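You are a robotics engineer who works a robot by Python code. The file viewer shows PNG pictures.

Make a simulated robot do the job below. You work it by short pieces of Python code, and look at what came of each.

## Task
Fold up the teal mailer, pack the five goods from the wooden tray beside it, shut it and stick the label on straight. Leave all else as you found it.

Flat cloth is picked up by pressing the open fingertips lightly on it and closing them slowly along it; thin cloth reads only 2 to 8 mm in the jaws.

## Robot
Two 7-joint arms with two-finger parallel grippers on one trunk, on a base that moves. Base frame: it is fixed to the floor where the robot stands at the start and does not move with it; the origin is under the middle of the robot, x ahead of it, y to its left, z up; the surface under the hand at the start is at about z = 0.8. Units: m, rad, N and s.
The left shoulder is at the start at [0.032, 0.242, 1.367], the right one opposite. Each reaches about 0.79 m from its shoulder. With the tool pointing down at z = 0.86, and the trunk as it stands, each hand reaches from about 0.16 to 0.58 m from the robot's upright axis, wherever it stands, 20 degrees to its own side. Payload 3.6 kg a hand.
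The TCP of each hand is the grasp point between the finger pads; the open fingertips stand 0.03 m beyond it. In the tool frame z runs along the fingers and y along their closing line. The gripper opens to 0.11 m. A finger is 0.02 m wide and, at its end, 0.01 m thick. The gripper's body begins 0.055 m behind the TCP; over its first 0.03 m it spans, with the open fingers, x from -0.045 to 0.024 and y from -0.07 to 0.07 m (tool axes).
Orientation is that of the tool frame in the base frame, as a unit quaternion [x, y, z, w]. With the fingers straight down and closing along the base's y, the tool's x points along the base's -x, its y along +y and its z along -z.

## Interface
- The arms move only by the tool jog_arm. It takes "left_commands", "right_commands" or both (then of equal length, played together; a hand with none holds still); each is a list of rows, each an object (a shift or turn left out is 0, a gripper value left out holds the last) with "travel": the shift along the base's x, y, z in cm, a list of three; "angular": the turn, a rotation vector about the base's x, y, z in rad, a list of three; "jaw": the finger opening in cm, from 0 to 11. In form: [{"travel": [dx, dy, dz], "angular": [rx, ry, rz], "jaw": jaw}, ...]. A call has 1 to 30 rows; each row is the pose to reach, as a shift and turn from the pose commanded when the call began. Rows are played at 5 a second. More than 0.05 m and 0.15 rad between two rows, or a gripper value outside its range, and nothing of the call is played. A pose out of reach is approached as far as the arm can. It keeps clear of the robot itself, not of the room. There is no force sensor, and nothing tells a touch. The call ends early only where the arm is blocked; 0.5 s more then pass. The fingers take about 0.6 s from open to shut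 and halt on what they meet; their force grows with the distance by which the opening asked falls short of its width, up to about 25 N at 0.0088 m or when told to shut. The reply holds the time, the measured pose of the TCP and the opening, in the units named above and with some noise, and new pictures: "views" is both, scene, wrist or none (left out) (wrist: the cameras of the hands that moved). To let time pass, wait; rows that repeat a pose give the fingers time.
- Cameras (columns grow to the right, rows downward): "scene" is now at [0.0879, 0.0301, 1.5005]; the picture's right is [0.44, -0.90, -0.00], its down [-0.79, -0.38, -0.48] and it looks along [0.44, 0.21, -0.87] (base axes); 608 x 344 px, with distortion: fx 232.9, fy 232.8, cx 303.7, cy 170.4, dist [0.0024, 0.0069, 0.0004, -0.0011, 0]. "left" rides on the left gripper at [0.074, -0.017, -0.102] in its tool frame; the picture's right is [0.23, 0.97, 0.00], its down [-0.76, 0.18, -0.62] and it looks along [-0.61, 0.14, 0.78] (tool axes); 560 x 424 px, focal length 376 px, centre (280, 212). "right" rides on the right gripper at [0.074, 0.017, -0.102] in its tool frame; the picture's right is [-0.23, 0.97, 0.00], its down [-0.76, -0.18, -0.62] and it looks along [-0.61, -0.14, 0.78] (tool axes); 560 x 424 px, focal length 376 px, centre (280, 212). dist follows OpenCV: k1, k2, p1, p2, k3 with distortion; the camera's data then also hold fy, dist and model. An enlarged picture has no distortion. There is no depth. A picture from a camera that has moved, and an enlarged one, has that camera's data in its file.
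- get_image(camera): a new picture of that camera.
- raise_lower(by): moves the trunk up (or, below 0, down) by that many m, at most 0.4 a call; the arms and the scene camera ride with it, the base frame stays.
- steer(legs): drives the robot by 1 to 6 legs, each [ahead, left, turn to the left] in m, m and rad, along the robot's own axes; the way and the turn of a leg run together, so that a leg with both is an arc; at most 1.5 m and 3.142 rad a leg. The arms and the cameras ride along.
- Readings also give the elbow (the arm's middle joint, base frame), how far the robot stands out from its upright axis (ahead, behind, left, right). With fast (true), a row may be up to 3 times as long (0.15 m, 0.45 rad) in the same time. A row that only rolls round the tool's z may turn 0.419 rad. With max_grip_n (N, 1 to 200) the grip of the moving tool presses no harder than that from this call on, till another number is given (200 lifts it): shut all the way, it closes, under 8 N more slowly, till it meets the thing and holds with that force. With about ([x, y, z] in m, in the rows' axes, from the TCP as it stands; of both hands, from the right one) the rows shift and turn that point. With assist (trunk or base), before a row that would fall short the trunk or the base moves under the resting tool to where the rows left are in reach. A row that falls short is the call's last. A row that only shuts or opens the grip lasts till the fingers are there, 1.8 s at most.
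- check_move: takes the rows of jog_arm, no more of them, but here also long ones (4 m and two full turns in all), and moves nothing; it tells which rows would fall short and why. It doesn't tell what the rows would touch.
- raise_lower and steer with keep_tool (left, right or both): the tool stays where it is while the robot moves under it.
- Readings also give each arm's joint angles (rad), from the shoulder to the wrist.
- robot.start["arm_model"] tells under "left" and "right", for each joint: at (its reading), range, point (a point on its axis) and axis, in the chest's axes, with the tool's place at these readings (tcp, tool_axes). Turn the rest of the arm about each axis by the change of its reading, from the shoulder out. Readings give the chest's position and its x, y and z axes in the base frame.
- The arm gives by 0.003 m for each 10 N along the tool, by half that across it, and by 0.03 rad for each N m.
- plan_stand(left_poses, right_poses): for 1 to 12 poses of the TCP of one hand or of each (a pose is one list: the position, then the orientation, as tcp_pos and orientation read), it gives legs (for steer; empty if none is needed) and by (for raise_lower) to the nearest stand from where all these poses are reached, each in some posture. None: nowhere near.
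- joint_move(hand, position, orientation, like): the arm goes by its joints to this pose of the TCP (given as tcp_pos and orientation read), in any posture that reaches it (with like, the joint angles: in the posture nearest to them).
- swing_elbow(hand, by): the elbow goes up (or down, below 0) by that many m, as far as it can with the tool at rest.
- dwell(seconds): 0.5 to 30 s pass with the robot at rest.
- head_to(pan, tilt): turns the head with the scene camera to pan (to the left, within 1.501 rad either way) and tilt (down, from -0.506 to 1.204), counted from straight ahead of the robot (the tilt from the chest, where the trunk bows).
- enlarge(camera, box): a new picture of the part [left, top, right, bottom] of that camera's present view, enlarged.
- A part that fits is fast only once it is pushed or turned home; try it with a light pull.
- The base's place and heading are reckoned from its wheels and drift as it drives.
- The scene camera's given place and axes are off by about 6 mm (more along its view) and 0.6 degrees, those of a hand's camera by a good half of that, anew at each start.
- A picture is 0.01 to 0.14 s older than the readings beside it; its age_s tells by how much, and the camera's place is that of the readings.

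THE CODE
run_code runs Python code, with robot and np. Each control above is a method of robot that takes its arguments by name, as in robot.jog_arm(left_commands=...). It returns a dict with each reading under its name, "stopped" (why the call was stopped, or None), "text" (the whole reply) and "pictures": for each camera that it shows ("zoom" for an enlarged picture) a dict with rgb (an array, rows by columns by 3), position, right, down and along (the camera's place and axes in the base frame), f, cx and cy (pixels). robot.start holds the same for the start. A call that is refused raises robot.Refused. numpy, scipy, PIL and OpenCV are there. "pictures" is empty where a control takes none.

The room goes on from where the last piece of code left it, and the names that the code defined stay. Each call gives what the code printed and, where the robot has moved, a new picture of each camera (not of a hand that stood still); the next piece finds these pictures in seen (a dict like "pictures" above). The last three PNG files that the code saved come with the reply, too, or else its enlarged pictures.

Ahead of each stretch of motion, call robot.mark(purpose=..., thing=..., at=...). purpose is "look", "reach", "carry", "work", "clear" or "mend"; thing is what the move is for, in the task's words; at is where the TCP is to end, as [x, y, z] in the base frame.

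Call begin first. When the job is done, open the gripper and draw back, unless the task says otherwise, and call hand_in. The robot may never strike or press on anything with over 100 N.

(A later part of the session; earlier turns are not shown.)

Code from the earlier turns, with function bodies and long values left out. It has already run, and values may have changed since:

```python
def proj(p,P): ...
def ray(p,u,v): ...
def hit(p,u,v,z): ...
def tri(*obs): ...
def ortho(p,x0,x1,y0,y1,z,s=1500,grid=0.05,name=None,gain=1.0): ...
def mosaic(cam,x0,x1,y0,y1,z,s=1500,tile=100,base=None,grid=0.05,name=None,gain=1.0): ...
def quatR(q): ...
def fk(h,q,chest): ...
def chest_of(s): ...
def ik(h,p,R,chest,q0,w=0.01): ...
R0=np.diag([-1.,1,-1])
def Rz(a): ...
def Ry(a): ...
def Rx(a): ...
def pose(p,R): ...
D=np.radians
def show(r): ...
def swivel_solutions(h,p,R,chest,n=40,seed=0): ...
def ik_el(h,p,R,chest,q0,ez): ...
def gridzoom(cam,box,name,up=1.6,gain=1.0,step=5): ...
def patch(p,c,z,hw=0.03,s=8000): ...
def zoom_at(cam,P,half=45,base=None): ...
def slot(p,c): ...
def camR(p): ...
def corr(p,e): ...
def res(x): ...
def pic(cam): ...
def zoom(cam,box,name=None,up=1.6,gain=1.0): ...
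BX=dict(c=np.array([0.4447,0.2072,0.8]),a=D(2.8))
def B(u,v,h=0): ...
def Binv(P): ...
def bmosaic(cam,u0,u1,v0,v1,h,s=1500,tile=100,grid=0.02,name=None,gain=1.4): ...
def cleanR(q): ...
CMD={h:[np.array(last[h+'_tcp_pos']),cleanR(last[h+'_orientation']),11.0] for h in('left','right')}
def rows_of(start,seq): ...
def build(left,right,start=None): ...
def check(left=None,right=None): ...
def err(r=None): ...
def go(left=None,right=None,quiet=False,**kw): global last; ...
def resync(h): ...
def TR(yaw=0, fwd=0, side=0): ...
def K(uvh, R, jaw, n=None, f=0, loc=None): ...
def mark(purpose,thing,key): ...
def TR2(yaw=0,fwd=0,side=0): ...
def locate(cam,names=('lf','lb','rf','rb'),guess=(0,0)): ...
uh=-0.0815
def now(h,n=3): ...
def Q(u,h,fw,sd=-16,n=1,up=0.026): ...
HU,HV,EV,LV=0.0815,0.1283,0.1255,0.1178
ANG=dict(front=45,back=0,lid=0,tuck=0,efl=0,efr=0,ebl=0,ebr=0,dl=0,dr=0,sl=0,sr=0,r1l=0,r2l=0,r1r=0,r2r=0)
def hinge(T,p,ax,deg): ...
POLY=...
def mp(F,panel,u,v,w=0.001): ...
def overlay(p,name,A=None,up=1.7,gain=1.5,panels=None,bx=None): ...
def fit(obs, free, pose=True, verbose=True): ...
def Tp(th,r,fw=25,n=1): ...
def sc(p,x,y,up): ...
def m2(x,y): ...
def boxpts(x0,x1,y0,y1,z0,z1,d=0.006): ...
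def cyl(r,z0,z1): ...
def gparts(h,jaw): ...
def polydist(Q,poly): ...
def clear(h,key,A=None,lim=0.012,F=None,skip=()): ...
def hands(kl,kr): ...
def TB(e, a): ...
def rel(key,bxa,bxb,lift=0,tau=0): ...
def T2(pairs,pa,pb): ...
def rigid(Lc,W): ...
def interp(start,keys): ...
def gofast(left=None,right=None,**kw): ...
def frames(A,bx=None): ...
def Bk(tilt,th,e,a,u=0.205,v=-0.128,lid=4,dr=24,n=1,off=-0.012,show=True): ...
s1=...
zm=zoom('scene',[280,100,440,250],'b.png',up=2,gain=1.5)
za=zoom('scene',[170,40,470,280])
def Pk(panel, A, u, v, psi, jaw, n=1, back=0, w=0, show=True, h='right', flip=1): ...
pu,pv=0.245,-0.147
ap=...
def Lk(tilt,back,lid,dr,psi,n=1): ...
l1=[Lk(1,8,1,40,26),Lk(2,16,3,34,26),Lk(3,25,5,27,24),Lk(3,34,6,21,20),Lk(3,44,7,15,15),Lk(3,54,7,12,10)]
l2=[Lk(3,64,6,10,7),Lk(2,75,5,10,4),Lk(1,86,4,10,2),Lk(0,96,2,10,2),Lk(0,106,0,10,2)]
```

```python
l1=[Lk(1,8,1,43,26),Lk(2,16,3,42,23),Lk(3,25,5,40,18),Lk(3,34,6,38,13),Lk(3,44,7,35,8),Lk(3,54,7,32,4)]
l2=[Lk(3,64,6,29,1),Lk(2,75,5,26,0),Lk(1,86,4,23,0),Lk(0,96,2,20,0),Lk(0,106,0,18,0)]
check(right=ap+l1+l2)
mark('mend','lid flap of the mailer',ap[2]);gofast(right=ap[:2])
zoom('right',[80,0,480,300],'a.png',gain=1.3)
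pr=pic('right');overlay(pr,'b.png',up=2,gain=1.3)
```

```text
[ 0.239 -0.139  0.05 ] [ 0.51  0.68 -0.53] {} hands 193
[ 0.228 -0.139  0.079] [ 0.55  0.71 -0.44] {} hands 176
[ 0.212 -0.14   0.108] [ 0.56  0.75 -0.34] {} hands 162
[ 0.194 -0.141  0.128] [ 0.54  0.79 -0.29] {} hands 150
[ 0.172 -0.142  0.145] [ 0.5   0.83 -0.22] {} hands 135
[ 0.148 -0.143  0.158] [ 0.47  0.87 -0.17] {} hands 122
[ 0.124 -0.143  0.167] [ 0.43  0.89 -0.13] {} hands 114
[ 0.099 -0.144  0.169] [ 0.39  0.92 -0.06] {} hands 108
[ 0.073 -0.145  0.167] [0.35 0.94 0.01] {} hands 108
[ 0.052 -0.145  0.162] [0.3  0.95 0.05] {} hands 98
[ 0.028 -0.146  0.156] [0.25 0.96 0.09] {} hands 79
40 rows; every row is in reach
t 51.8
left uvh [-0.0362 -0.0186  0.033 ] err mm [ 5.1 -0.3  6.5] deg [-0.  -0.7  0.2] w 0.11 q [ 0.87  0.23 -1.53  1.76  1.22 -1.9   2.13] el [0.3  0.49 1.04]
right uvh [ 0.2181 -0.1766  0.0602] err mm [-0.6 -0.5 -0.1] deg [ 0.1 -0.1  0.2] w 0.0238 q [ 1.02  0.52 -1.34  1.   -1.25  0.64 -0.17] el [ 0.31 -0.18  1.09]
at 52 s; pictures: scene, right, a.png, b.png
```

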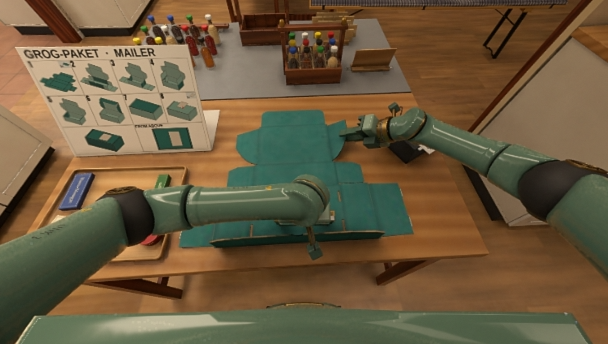

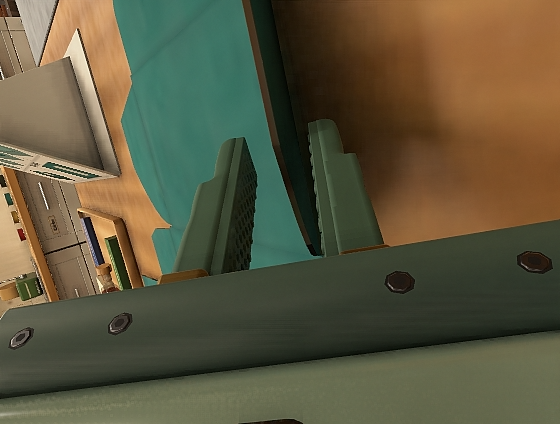

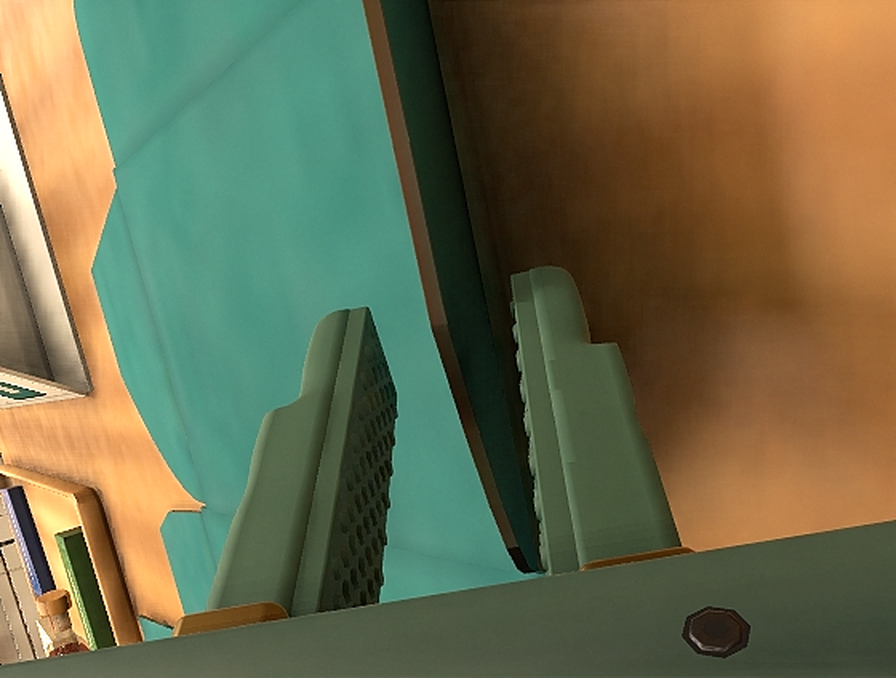

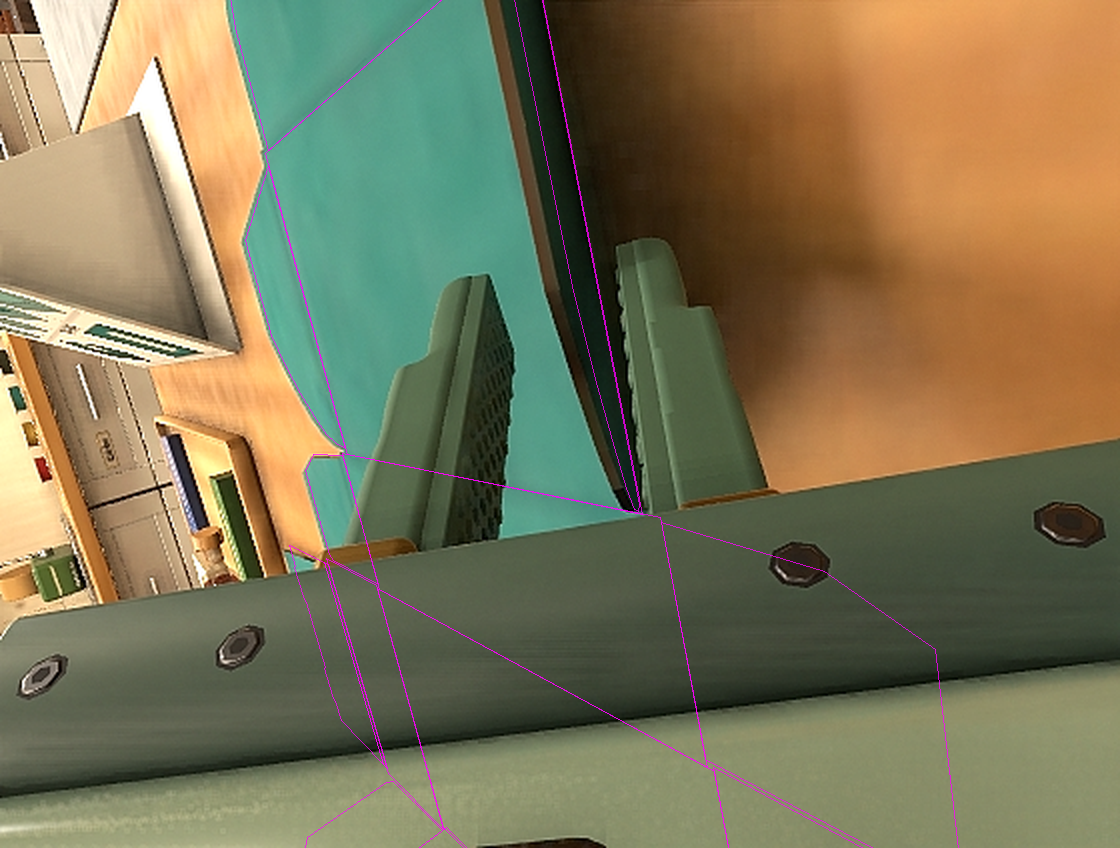

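```python
mark('reach','lid flap of the mailer',ap[3]);go(right=ap[2:]+[(None,None,0,1)],max_grip_n=15)
mark('work','fold up the back wall',l1[-1]);go(right=l1)
zm=zoom('scene',[170,20,470,280],'a.png',up=2,gain=1.5);zm['up']=2
```

```text
t 53.2
left uvh [-0.0362 -0.0186  0.033 ] err mm [ 5.1 -0.3  6.5] deg [-0.  -0.7  0.2] w 0.11 q [ 0.87  0.23 -1.53  1.76  1.22 -1.9   2.13] el [0.3  0.49 1.04]
right uvh [ 0.2308 -0.1588  0.0411] err mm [-1.  -0.2  1.5] deg [ 0.3  0.  -0.1] w 0.0027 q [ 1.    0.4  -1.29  0.8  -1.21  0.68 -0.3 ] el [ 0.32 -0.14  1.08]
t 56.0
left uvh [-0.037  -0.0188  0.0374] err mm [ 4.3 -0.5 10.9] deg [ 0.2 -0.6  0.2] w 0.1099 q [ 0.88  0.23 -1.53  1.77  1.23 -1.92  2.15] el [0.3  0.48 1.04]
right uvh [ 0.1299 -0.1675  0.1653] err mm [-2.7  0.4  1.9] deg [ 0.6  0.3 -0.2] w 0.0031 q [ 0.51  0.72 -0.73  1.57 -1.07  0.64 -1.26] el [ 0.2  -0.23  1.05]
at 56 s; pictures: scene, right, left, a.png
```

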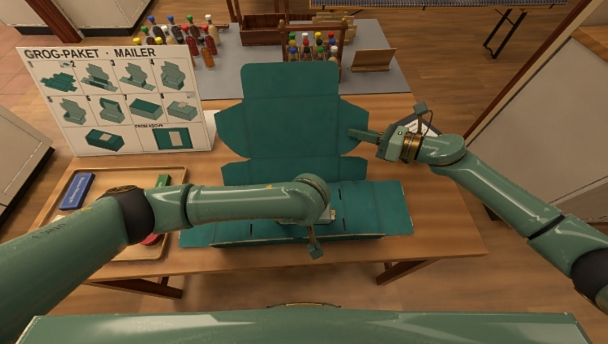

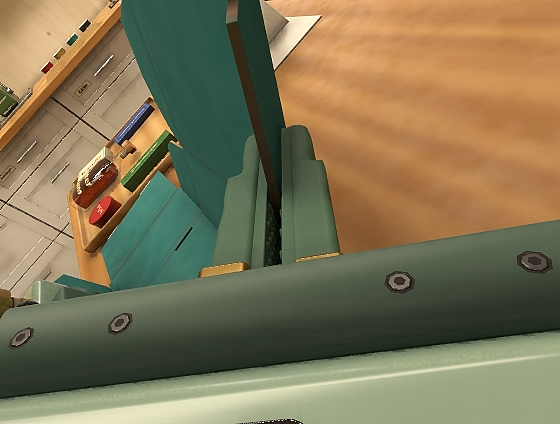

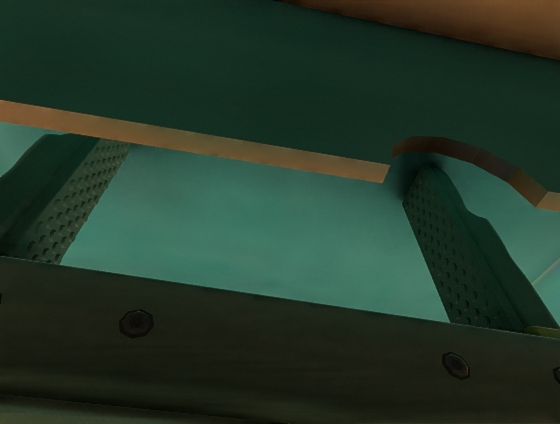

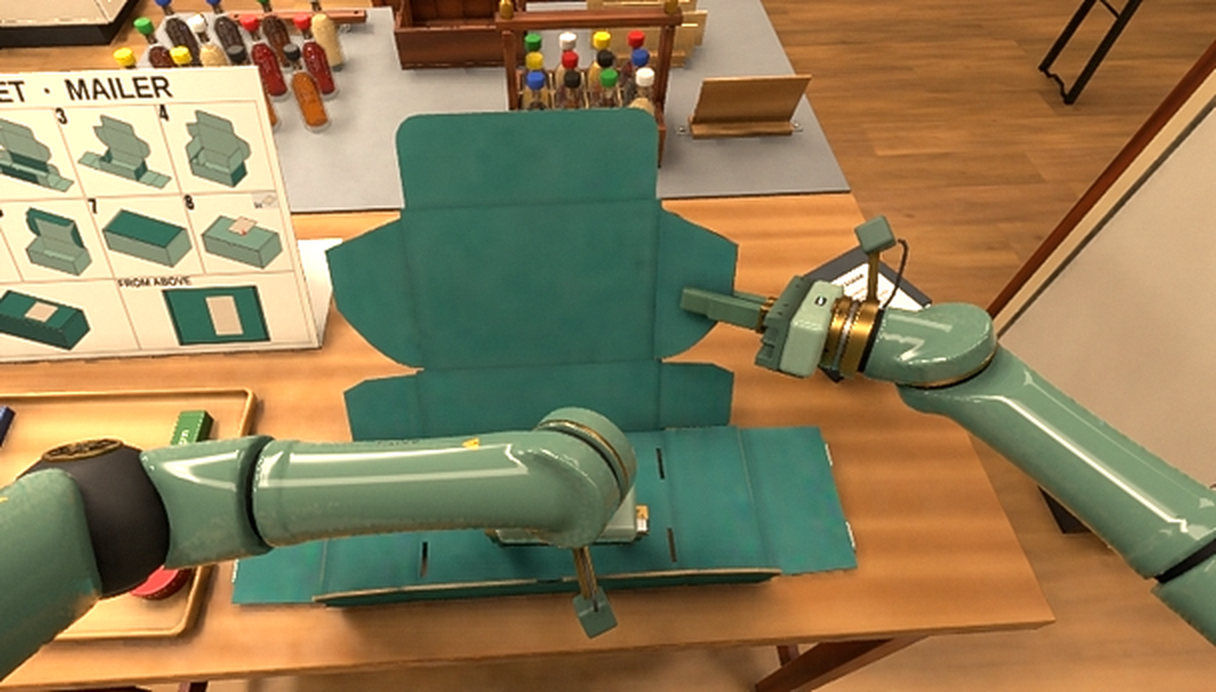

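```python
ANG.update(tilt=5,back=50,lid=10,dr=32)
fit([(zm,738,245,'dr',0.2905,-0.191),(zm,327,250,'dl',0.2905,0.191),(zm,335,307,'dl',0.234,0.191),(zm,658,360,'lid',0.165,-LV),(zm,424,369,'lid',0.165,LV),(zm,661,199,'lid',0.323,-LV),(zm,398,208,'lid',0.323,LV),(zm,857,568,'r2r',-0.076,-0.3),(zm,819,427,'r2r',0.076,-0.3),(zm,232,603,'r2l',-0.076,0.3),(zm,659,448,'base',0.06,-0.1219),(zm,733,372,'ebr',0.1465,-0.2027),(zm,345,390,'ebl',0.1465,0.2027)],['tilt','back','lid','dr'])
overlay(zm,'a.png',up=2)
t,R=now('right',1);F=frames(ANG);L=F['dr'][:3,:3].T@(t+R@[0,0,.03]-F['dr'][:3,3]);print(L,F['dr'][:3,:3].T@R[:,2],F['dr'][:3,:3].T@R[:,1])
```

```text
c [0.4085 0.2167 0.8   ] a 2.61 {'tilt': 5.8, 'back': 52.4, 'lid': 2.9, 'dr': 34.0} res mm [0.6 2.  2.1 3.3 0.4 1.5 2.2 0.1 0.4 1.1 0.7 2.2 2.3]
right now [ 0.1326 -0.1674  0.1635] err [-0.6  0.1  0.2] [ 0.57  0.33 -0.13] sd [0. 0. 0.]
[ 0.23756849 -0.14544083 -0.00238741] [0.10213119 0.99398676 0.03949098] [ 0.03279154  0.036313   -0.99880232]
at 56 s; pictures: a.png
```

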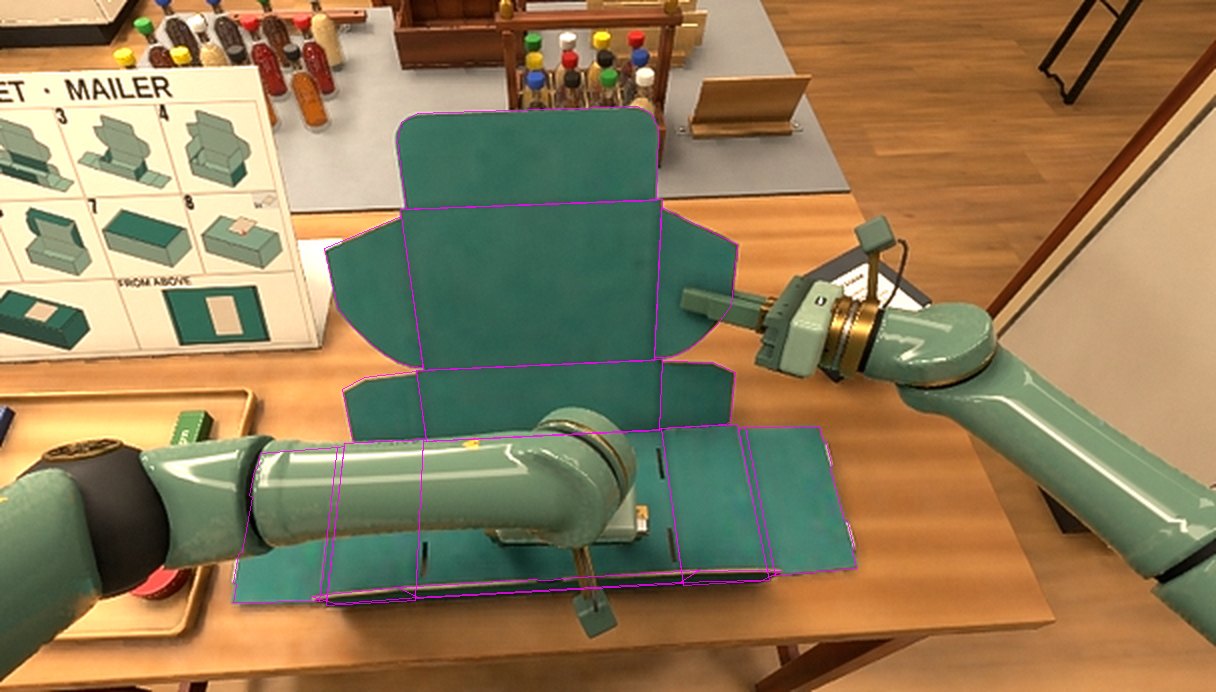

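```python
pu,pv=0.238,-0.1458
l2=[Lk(4,63,3,29,4),Lk(3,74,2,26,2),Lk(2,85,1,23,0),Lk(1,96,-1,20,0),Lk(0,106,-4,17,0),Lk(0,116,-7,14,-2),Lk(0,125,-10,12,-4),Lk(0,133,-13,10,-6)]
cA=CMD['left'][0]+CMD['left'][1]@[0.01,0,0.03]+Rz(BX['a'])@[0.003,0,-0.001]
RA2=Rz(0)@Ry(D(-24))@R0
kA2=(cA-RA2@[0.01,0,0.03],RA2,11,6)
A=dict(tilt=0,back=133,lid=-13,dr=10);km=(kA2[0]+[0,0,0.006],RA2,11);print(clear('left',km,A,skip=('base',)),hands(km,l2[-1]))
check(left=[kA2],right=l2)
```

```text
[ 0.126 -0.142  0.162] [ 0.44  0.89 -0.1 ] {} hands 112
[ 0.102 -0.143  0.165] [ 0.4   0.92 -0.05] {} hands 107
[ 0.077 -0.144  0.163] [ 0.35  0.94 -0.01] {} hands 108
[ 0.054 -0.144  0.158] [0.3  0.95 0.04] {} hands 98
[ 0.035 -0.145  0.151] [0.24 0.97 0.06] {} hands 83
[ 0.015 -0.145  0.143] [0.2  0.98 0.05] {} hands 68
[-0.002 -0.145  0.133] [0.17 0.98 0.02] {} hands 58
[-0.016 -0.145  0.123] [ 0.16  0.99 -0.  ] {} hands 55
{'f-:front': 9, 'carr:front': -1, 'body:front': -1, 'wrist:tuck': -1} 62
11 rows; every row is in reach
at 56 s; pictures: scene
```

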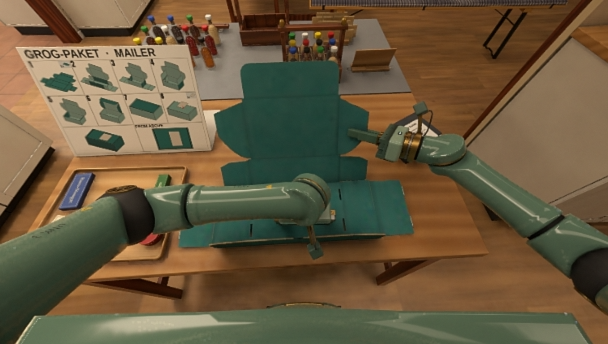

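```python
mark('work','overfold the back wall',l2[-1]);go(left=[kA2],right=l2,max_grip_n=200)
zm=zoom('scene',[130,60,470,300],'a.png',up=2,gain=1.5);zm['up']=2
```

```text
t 58.7
left uvh [-0.0459 -0.0188  0.0335] err mm [-0.6 -1.3  7.8] deg [ 0.1 -0.2 -0.6] w 0.11 q [ 0.81  0.24 -1.62  1.86  0.93 -1.95  2.27] el [0.29 0.48 1.03]
right uvh [-0.0219 -0.1777  0.1254] err mm [ 0.1 -2.9  2.3] deg [ 0.8 -1.3  0.3] w 0.0024 q [ 0.09  0.72 -0.47  1.63 -1.09  1.23 -2.75] el [ 0.11 -0.24  1.02]
at 59 s; pictures: scene, right, left, a.png
```

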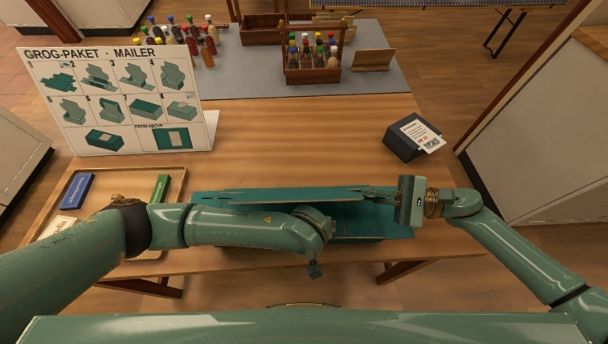

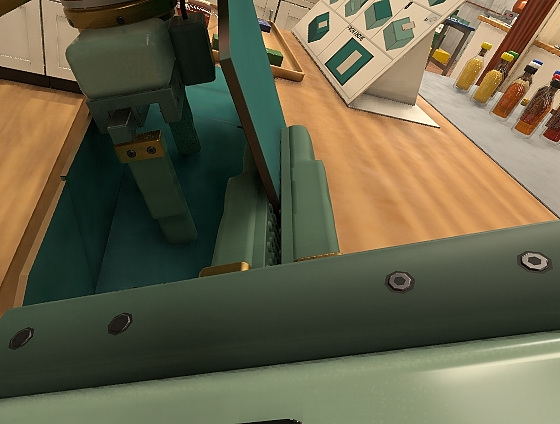

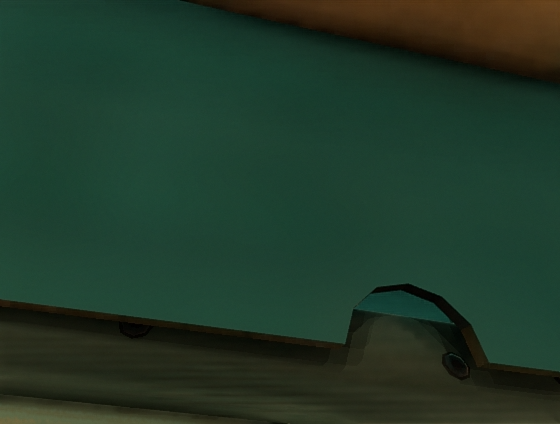

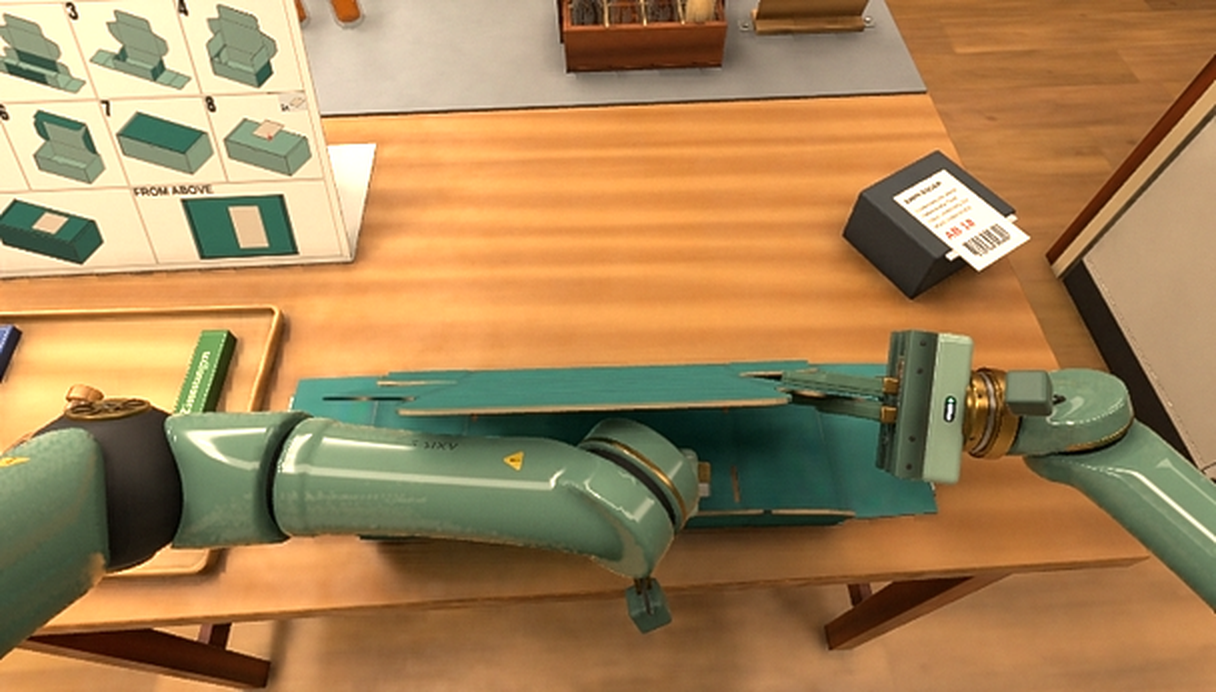

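```python
ANG.update(tilt=0,back=130,lid=-10,dr=12)
z1=zoom('scene',[185,175,275,226],'a.png',up=2,gain=2);z1['up']=2
overlay(z1,'b.png',up=2,gain=2)
zlab=zoom('scene',[375,105,460,170],'c.png',up=2,gain=1.2);zlab['up']=2
```

```text
at 59 s; pictures: a.png, b.png, c.png
```

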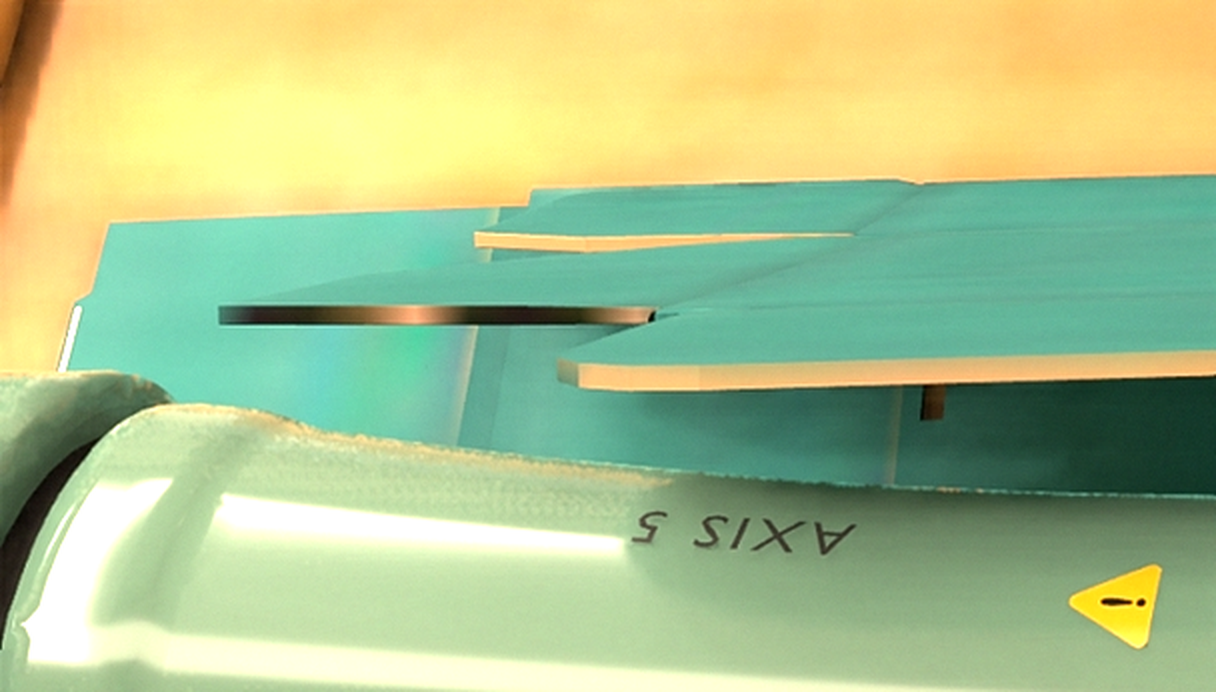

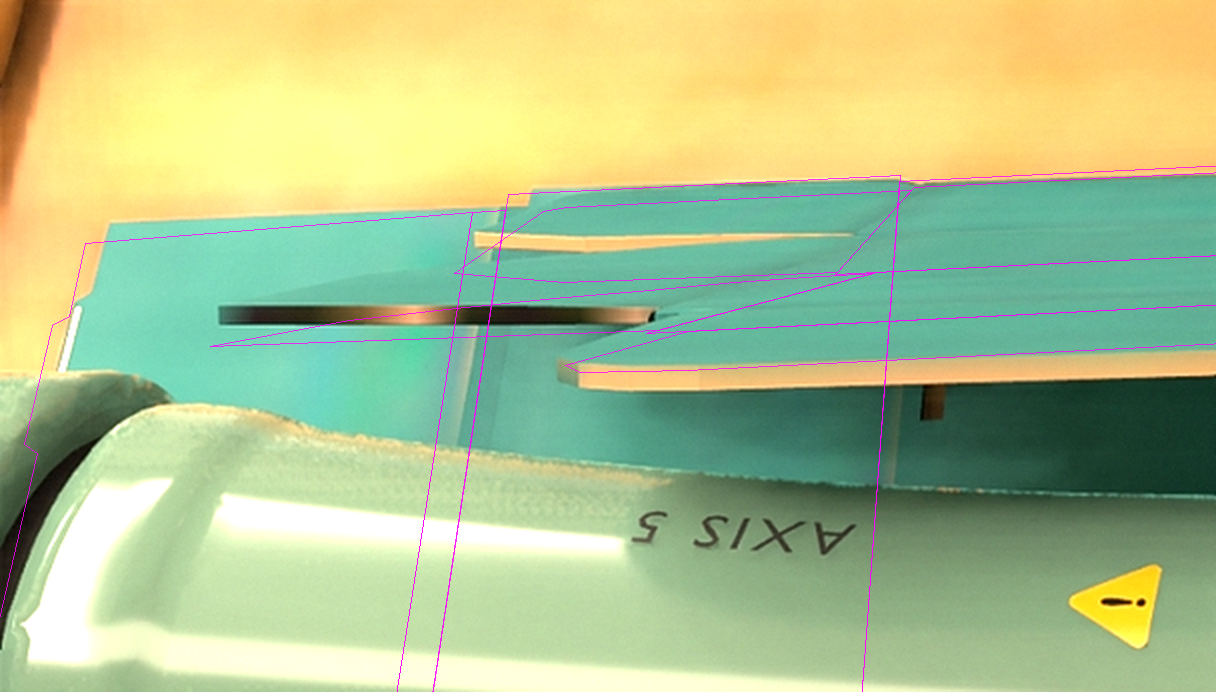

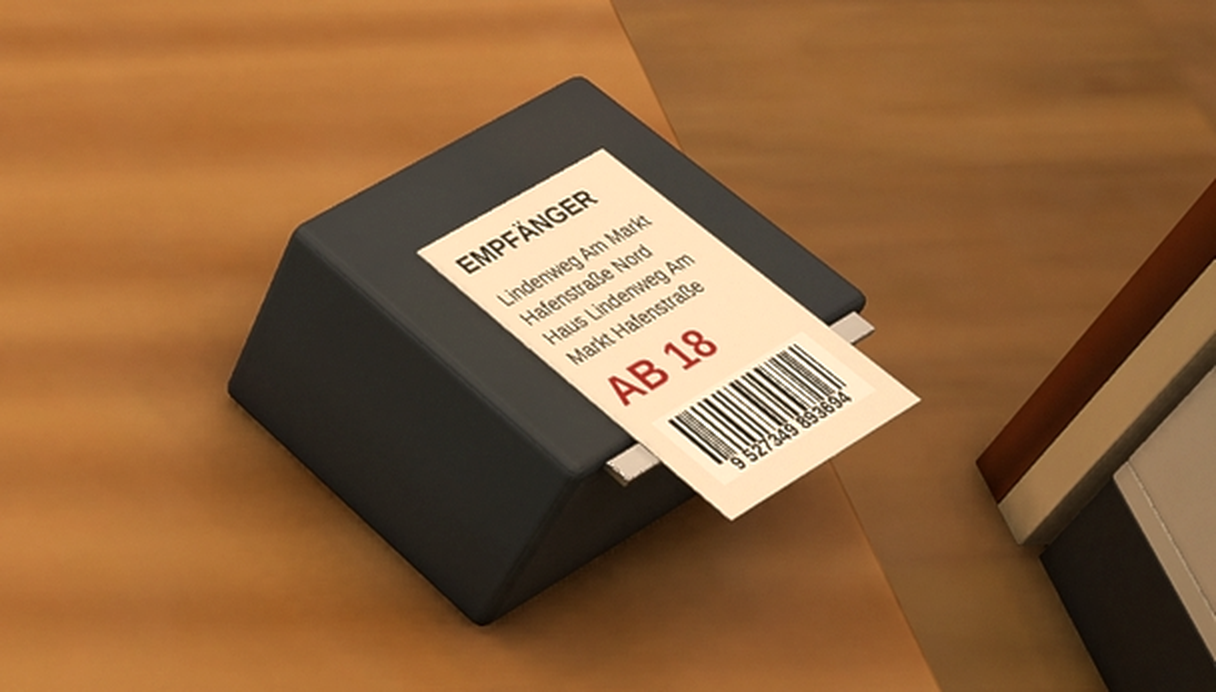

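```python
fit([(z1,109,224,'r2l',0.076,0.3),(z1,531,190,'sl',0.083,0.212),(z1,475,246,'ebl',0.1465,0.2027),(z1,584,252,'ebl',0.1587,0.178),(z1,219,323,'dl',0.2905,0.191),(z1,648,323,'dl',0.3165,LV),(z1,700,391,'tuck',0.4,0.092),(zm,936,512,'r2r',-0.076,-0.3),(zm,805,361,'sr',0.083,-0.212),(zm,737,503,'base',-0.06,-0.1219)],['back','lid','tuck'])
t,R=now('right',1);F=frames(ANG);L=F['dr'][:3,:3].T@(t+R@[0,0,.03]-F['dr'][:3,3]);print(L,F['dr'][:3,:3].T@R[:,2],F['dr'][:3,:3].T@R[:,1])
```

```text
c [0.4047 0.2145 0.8   ] a 1.15 {'back': 126.3, 'lid': -5.0, 'tuck': 0.8} res mm [0.7 0.7 0.9 1.  0.2 1.9 1.8 1.5 1.9 1.4]
right now [-0.0118 -0.1774  0.1264] err [ 1.9 -4.3  3.3] [ 0.83 -1.14  0.22] sd [0. 0. 0.]
[ 0.23507884 -0.14780459 -0.00350904] [-0.07832987  0.99548854  0.0535443 ] [-0.00602926  0.0532353  -0.99856379]
at 59 s; pictures: none, as the robot has not moved
```

```python
pu,pv=0.235,-0.1478
l3=[Lk(0,134,-12,10,-7),Lk(0,140,-16,10,-9)]
check(right=l3)
mark('work','overfold the back wall',l3[-1]);go(right=l3)
z1=zoom('scene',[185,180,275,231],'a.png',up=2,gain=2);z1['up']=2
zm=zoom('scene',[310,175,430,243],'b.png',up=2,gain=2);zm['up']=2
```

```text
[-0.018 -0.147  0.118] [ 0.19  0.98 -0.01] {} hands 61
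[-0.026 -0.147  0.11 ] [ 0.21  0.98 -0.03] {} hands 56
2 rows; every row is in reach
t 59.3
left uvh [-0.042  -0.0184  0.034 ] err mm [-1.  -1.9  8.3] deg [ 0.1 -0.2 -0.6] w 0.1099 q [ 0.81  0.23 -1.62  1.86  0.93 -1.96  2.27] el [0.29 0.48 1.03]
right uvh [-0.0283 -0.1763  0.1174] err mm [4.3 0.3 6.4] deg [ 1.8 -0.3 -0.3] w 0.0025 q [-0.01  0.72 -0.42  1.69 -1.08  1.15 -2.79] el [ 0.09 -0.24  1.02]
at 59 s; pictures: scene, right, a.png, b.png
```

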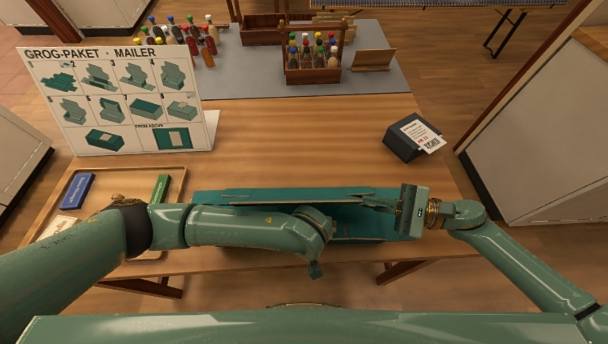

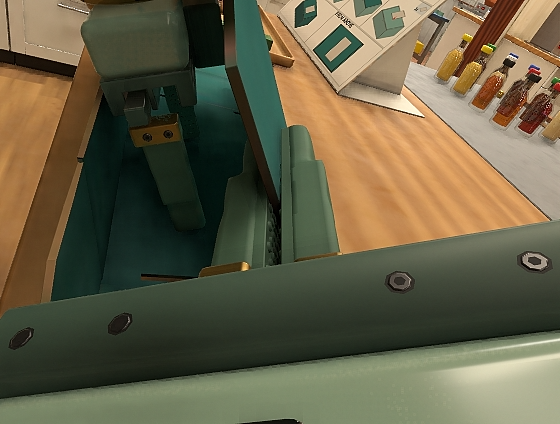

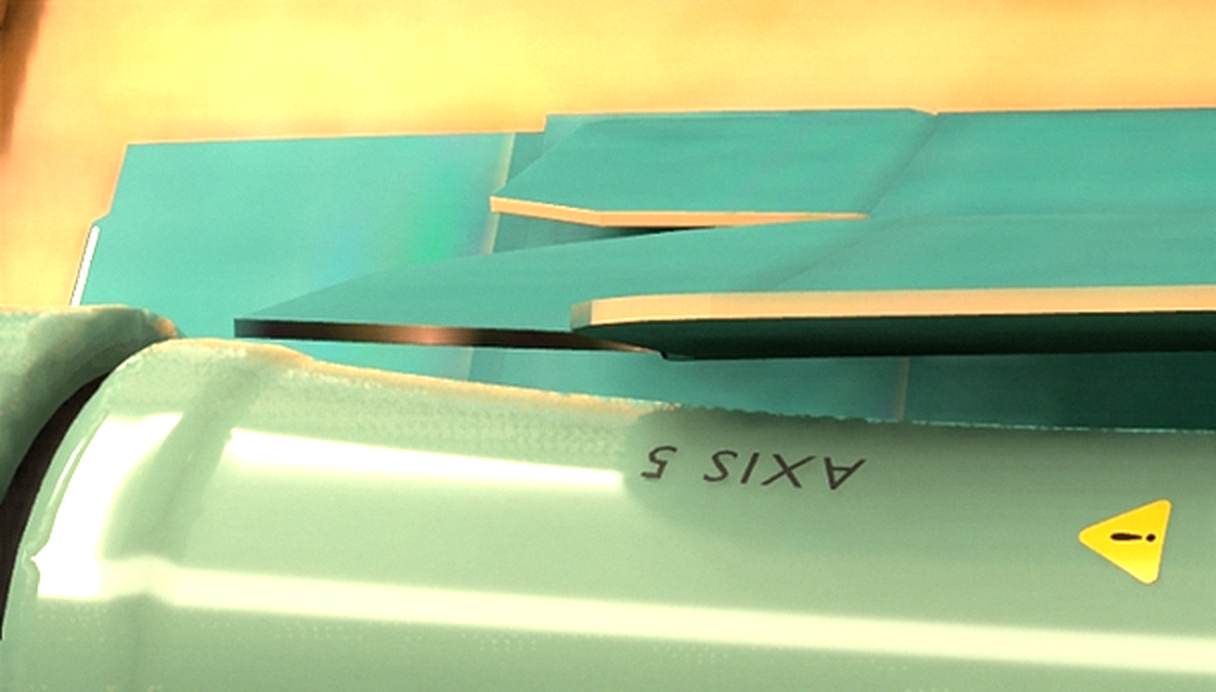

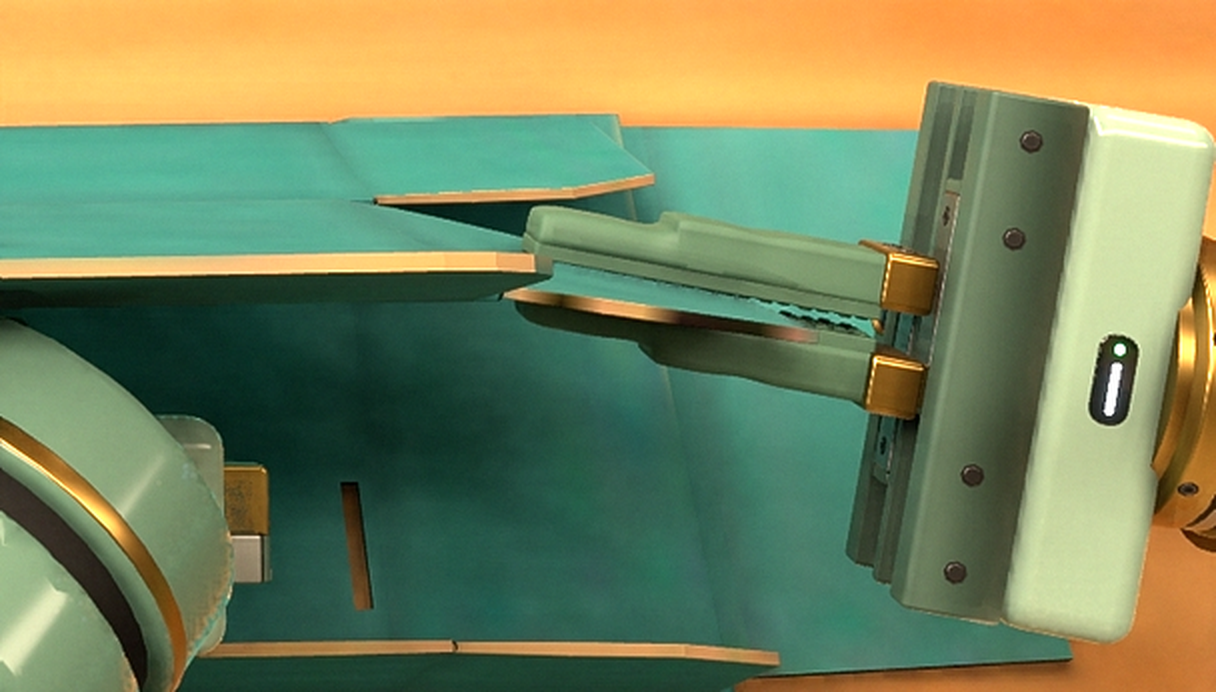

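```python
ANG.update(back=135,lid=-10,tuck=-10)
fit([(z1,128,146,'r2l',0.076,0.3),(z1,547,116,'sl',0.083,0.212),(z1,491,211,'ebl',0.1465,0.2027),(z1,602,225,'ebl',0.1587,0.178),(z1,234,336,'dl',0.2905,0.191),(z1,712,317,'tuck',0.4,0.092),(zm,1070,657,'r2r',-0.076,-0.3),(zm,618,115,'sr',0.083,-0.212),(zm,365,609,'base',-0.06,-0.1219),(zm,654,184,'ebr',0.1465,-0.2027)],['back','lid','tuck'])
t,R=now('right',1);F=frames(ANG);L=F['dr'][:3,:3].T@(t+R@[0,0,.03]-F['dr'][:3,3]);print(L,F['dr'][:3,:3].T@R[:,2],F['dr'][:3,:3].T@R[:,1])
```

```text
c [0.4034 0.2123 0.8   ] a 0.46 {'back': 133.0, 'lid': -10.0, 'tuck': -11.9} res mm [0.6 0.5 0.2 0.6 0.8 0.8 0.9 0.5 0.3 0.3]
right now [-0.0234 -0.175   0.1174] err [ 5.7 -0.3  6.4] [ 1.8  -0.28 -0.34] sd [0. 0. 0.]
[ 0.23383429 -0.14617075 -0.00113038] [-0.12347566  0.99214388  0.02010669] [ 0.01801166  0.0224991  -0.9995846 ]
at 59 s; pictures: none, as the robot has not moved
```

```python
pu,pv=0.234,-0.1465
l4=[Lk(0,124,-5,0,-7),Lk(0,121,-3,-25,-7),Lk(0,120,-3,-48,-7),Lk(0,112,-2,-25,-7),Lk(0,100,-1,-8,-7),Lk(0,88,0,-3,-7)]
RA=Ry(D(-8))@R0;kA3=(cA+[0,0,0.002]-RA@[0.01,0,0.03],RA,11,3)
nl=len(interp(CMD['right'],l4[:4]))
check(left=[(None,None,None,nl),kA3],right=l4)
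```

```text
[ 0.001 -0.147  0.131] [ 0.05  0.99 -0.11] {} hands 75
[ 0.017 -0.144  0.139] [-0.32  0.9  -0.3 ] {} hands 88
[ 0.027 -0.137  0.145] [-0.61  0.66 -0.44] {} hands 96
[ 0.038 -0.144  0.147] [-0.36  0.9  -0.26] {} hands 106
[ 0.06  -0.146  0.152] [-0.13  0.98 -0.14] {} hands 123
[ 0.088 -0.146  0.153] [-0.06  0.99 -0.12] {} hands 144
17 rows; every row is in reach
at 59 s; pictures: scene
```

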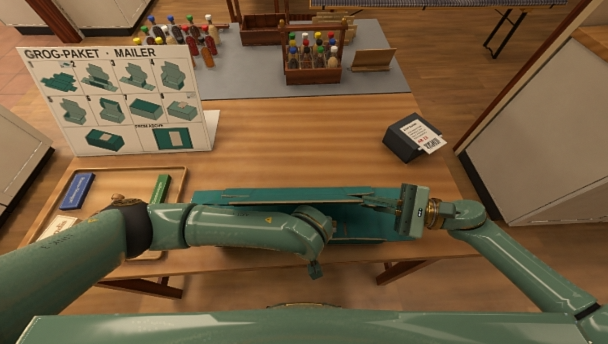

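```python
mark('mend','lid flap back to flat',l4[-1]);go(right=l4+[(None,None,5,2)])
zm=zoom('scene',[170,60,470,280],'a.png',up=2,gain=1.5);zm['up']=2
```

```text
t 64.0
left uvh [-0.0374 -0.0182  0.0341] err mm [ 2.  -3.4  8.4] deg [-0.  -0.6  0.2] w 0.1099 q [ 0.81  0.23 -1.62  1.85  0.92 -1.96  2.28] el [0.29 0.48 1.03]
right uvh [ 0.0893 -0.1735  0.1566] err mm [-0.7  2.7 -0.4] deg [-0.2 -0.1 -0.2] w 0.0502 q [ 0.64  0.65 -0.74  1.25 -1.26  1.54 -2.14] el [ 0.23 -0.22  1.05]
at 64 s; pictures: scene, right, a.png
```

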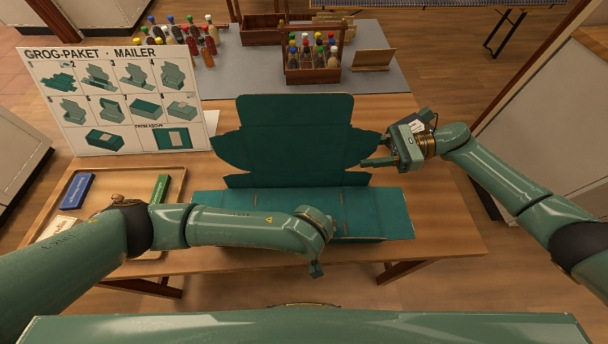

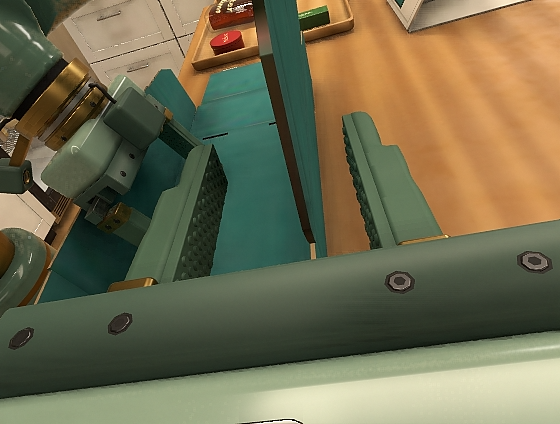

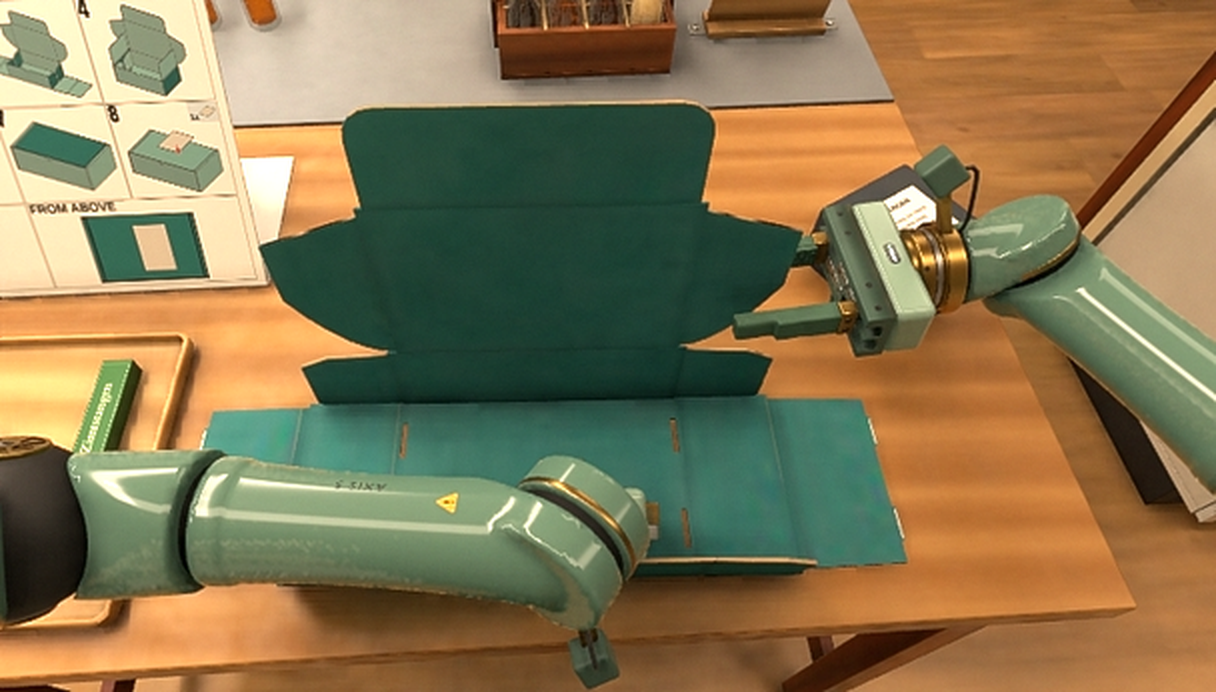

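```python
ANG.update(back=88,lid=0,tuck=0,dr=0,dl=0)
pr=pic('right')
fit([(zm,213,412,'r2l',0.076,0.3),(zm,862,401,'r2r',0.076,-0.3),(zm,906,562,'r2r',-0.076,-0.3),(zm,688,548,'base',-0.06,-0.1219),(zm,302,370,'ebl',0.1465,0.2027),(zm,771,361,'ebr',0.1465,-0.2027),(zm,260,247,'dl',0.2905,0.191),(zm,802,236,'dr',0.2905,-0.191),(zm,785,283,'dr',0.234,-0.191),(zm,355,208,'lid',0.323,LV),(zm,708,205,'lid',0.323,-LV),(zm,396,352,'lid',0.165,LV),(zm,680,347,'lid',0.165,-LV),(zm,370,110,'tuck',0.4,0.092),(zm,686,105,'tuck',0.4,-0.092),(zm,816,564,'efr',-0.1465,-0.2027)],['back','lid','tuck','dr','dl','front'])
overlay(pr,'a.png',up=2,gain=1.3)
```

```text
c [0.4044 0.2129 0.8   ] a 0.61 {'back': 87.9, 'lid': -2.5, 'tuck': 0.9, 'dr': -4.5, 'dl': 0.3, 'front': 80.9} res mm [0.3 0.9 1.6 0.4 2.7 2.6 0.5 2.5 2.8 1.1 0.7 1.  2.1 0.4 0.4 0.6]
at 64 s; pictures: a.png
```

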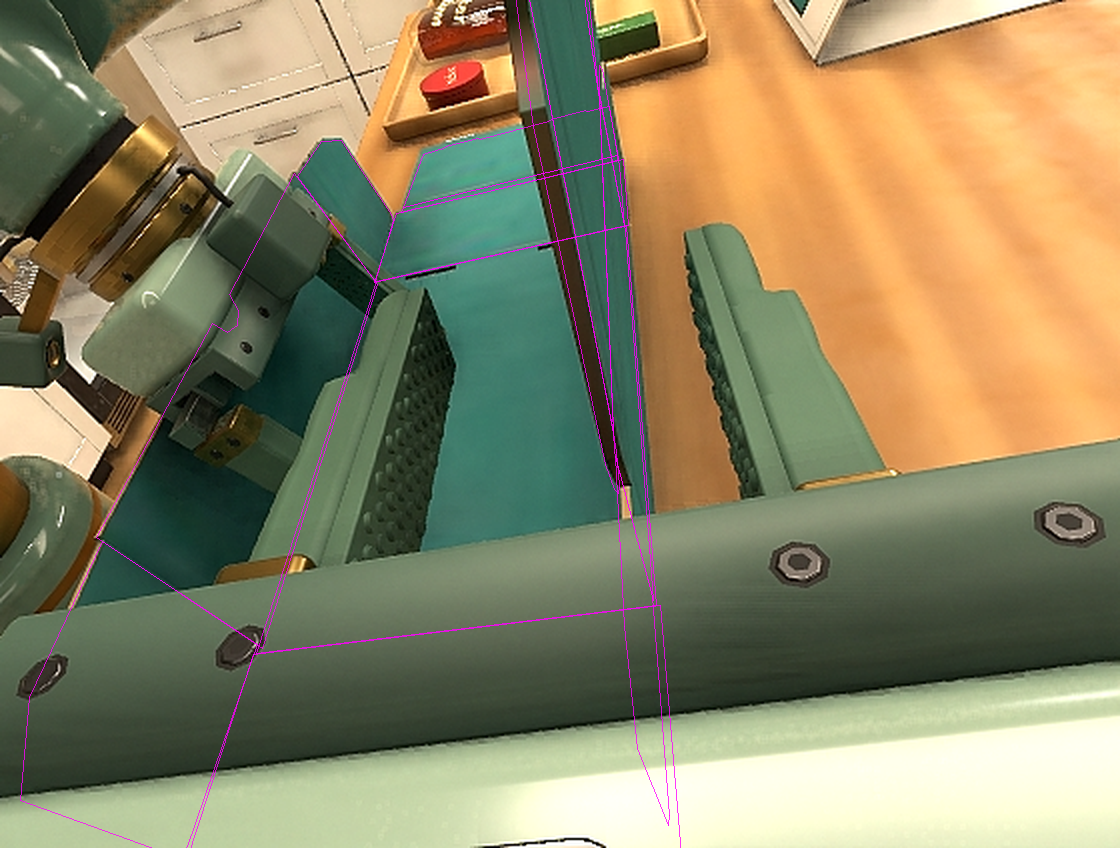

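```python
def touch(h,panel,A,u,v,R,jaw=0,n=1,gap=0,f=0,side=-1,show=True,parts=('f+','f-')):
    # fingertip at (u,v) of the panel, backed off on its outer (side=-1) face till the fingers just touch
    A2=dict(ANG);A2.update(A);F2=frames(A2);T=F2[panel];p=mp(F2,panel,u,v,0)-R@[0,f*jaw/200,0.03]
    G=gparts(h,jaw);W=np.vstack([G[x] for x in parts])@R.T+p;L=(W-T[:3,3])@T[:3,:3];m=polydist(L[:,:2],POLY[panel])<0.001
    d=(-side*L[m,2]).max()+0.001+gap;p=p+side*d*T[:3,2];k=(p,R,jaw,n)
    if show:
        c=clear(h,k,A2);print({a:b for a,b in A.items()},Binv(p+R@[0,f*jaw/200,.03]).round(3),'off',round(d,3),{a:b for a,b in c.items() if not(a[0]=='f' and a.endswith(':'+panel))})
    return k
ANG['front']=90
Rg=TR2(-90,0,-10);kpin=K((uh,0.05,0.036),Rg,4,2)
def EB(ang,e,a,r=0.056,hh=0.043,gap=0,n=1):return touch('right','ebr',dict(ebr=ang),0.0815+hh,-EV-r,TB(e,a),gap=gap,n=n)
eb=[EB(0,42,0,gap=0.006),EB(18,42,0),EB(38,44,4),EB(58,46,10),EB(78,48,18),EB(98,50,26),EB(118,52,32),EB(130,52,35),EB(140,52,36)]
print([hands(kpin,k) for k in eb])
pre=[(CMD['right'][0]+Rz(BX['a'])@[0.005,-0.062,0.005],None,4,2),K((0.10,-0.228,0.07),TB(42,0),0,3)]
for k in interp(CMD['right'],pre+eb[:1]):print(clear('right',k),end=' ')
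kl=[(CMD['left'][0]+[0.004,0,0.03],None,11,1),K((-0.04,-0.005,0.105),TR(-5,12),9),K((uh,0.05,0.105),Rg,4),kpin]
print();print([clear('left',k,lim=0.006) for k in interp(CMD['left'],kl)])
check(left=kl,right=pre+eb)
```

```text
{'ebr': 0} [ 0.107 -0.182  0.043] off 0.024 {}
{'ebr': 18} [ 0.078 -0.183  0.044] off 0.013 {}
{'ebr': 38} [ 0.059 -0.178  0.045] off 0.013 {'cam:dr': 8}
{'ebr': 58} [ 0.043 -0.166  0.045] off 0.013 {}
{'ebr': 78} [ 0.031 -0.149  0.046] off 0.012 {}
{'ebr': 98} [ 0.026 -0.129  0.046] off 0.011 {}
{'ebr': 118} [ 0.029 -0.108  0.046] off 0.009 {}
{'ebr': 130} [ 0.034 -0.097  0.046] off 0.01 {}
{'ebr': 140} [ 0.039 -0.09   0.046] off 0.011 {}
[251, 241, 230, 214, 186, 152, 121, 107, 100]
{} {} {} {} {} {} {} {'f-:ebr': 9} {'f-:ebr': 6} 
[{}, {}, {}, {}, {}, {}, {}, {}, {}, {}, {}, {}, {}, {}, {}, {}]
19 rows; every row is in reach
at 64 s; pictures: scene
```

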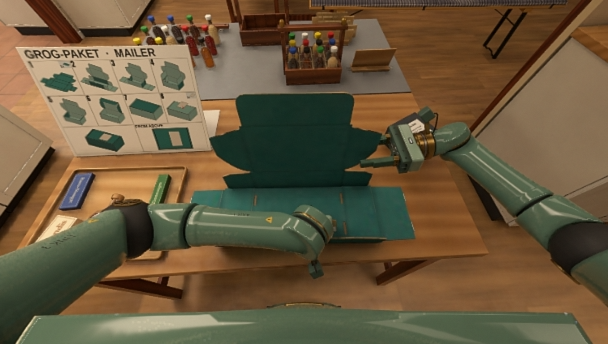

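```python
eb=[EB(0,40,0,gap=0.006),EB(18,39,0),EB(38,40,4),EB(58,44,10),EB(78,48,18),EB(98,50,26),EB(118,52,32),EB(130,52,35),EB(140,52,36)]
kl[-1]=K((uh-0.002,0.05,0.036),Rg,4,2)
mark('reach','front wall and back ear',eb[0]);gofast(left=kl+[K((uh,0.05,0.036),Rg,0,1),(None,None,0,1),K((uh,0.05,0.033),Rg,0,1)],right=pre+[eb[0][:3]+(2,)])
zm=zoom('scene',[170,60,470,280],'a.png',up=2,gain=1.5);zm['up']=2
overlay(zm,'a.png',up=2)
```

```text
{'ebr': 0} [ 0.107 -0.182  0.043] off 0.024 {}
{'ebr': 18} [ 0.078 -0.183  0.044] off 0.013 {}
{'ebr': 38} [ 0.059 -0.178  0.045] off 0.013 {}
{'ebr': 58} [ 0.042 -0.166  0.045] off 0.013 {}
{'ebr': 78} [ 0.031 -0.149  0.046] off 0.012 {}
{'ebr': 98} [ 0.026 -0.129  0.046] off 0.011 {}
{'ebr': 118} [ 0.029 -0.108  0.046] off 0.009 {}
{'ebr': 130} [ 0.034 -0.097  0.046] off 0.01 {}
{'ebr': 140} [ 0.039 -0.09   0.046] off 0.011 {}
t 67.1
left uvh [-0.0819  0.0545  0.0695] err mm [-0.4 -0.7  7. ] deg [-0.2  0.2 -0.2] w 0.0026 q [ 0.72  0.56 -1.32  2.12  1.37 -1.85  0.43] el [0.26 0.58 1.04]
right uvh [ 0.1073 -0.2038  0.0612] err mm [ 0.4  0.7 -1.2] deg [-0.1  0.2 -0.2] w 0.0002 q [ 0.75  0.68 -0.94  1.24 -1.66  1.31 -1.87] el [ 0.25 -0.22  1.07]
at 67 s; pictures: scene, right, left, a.png
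```

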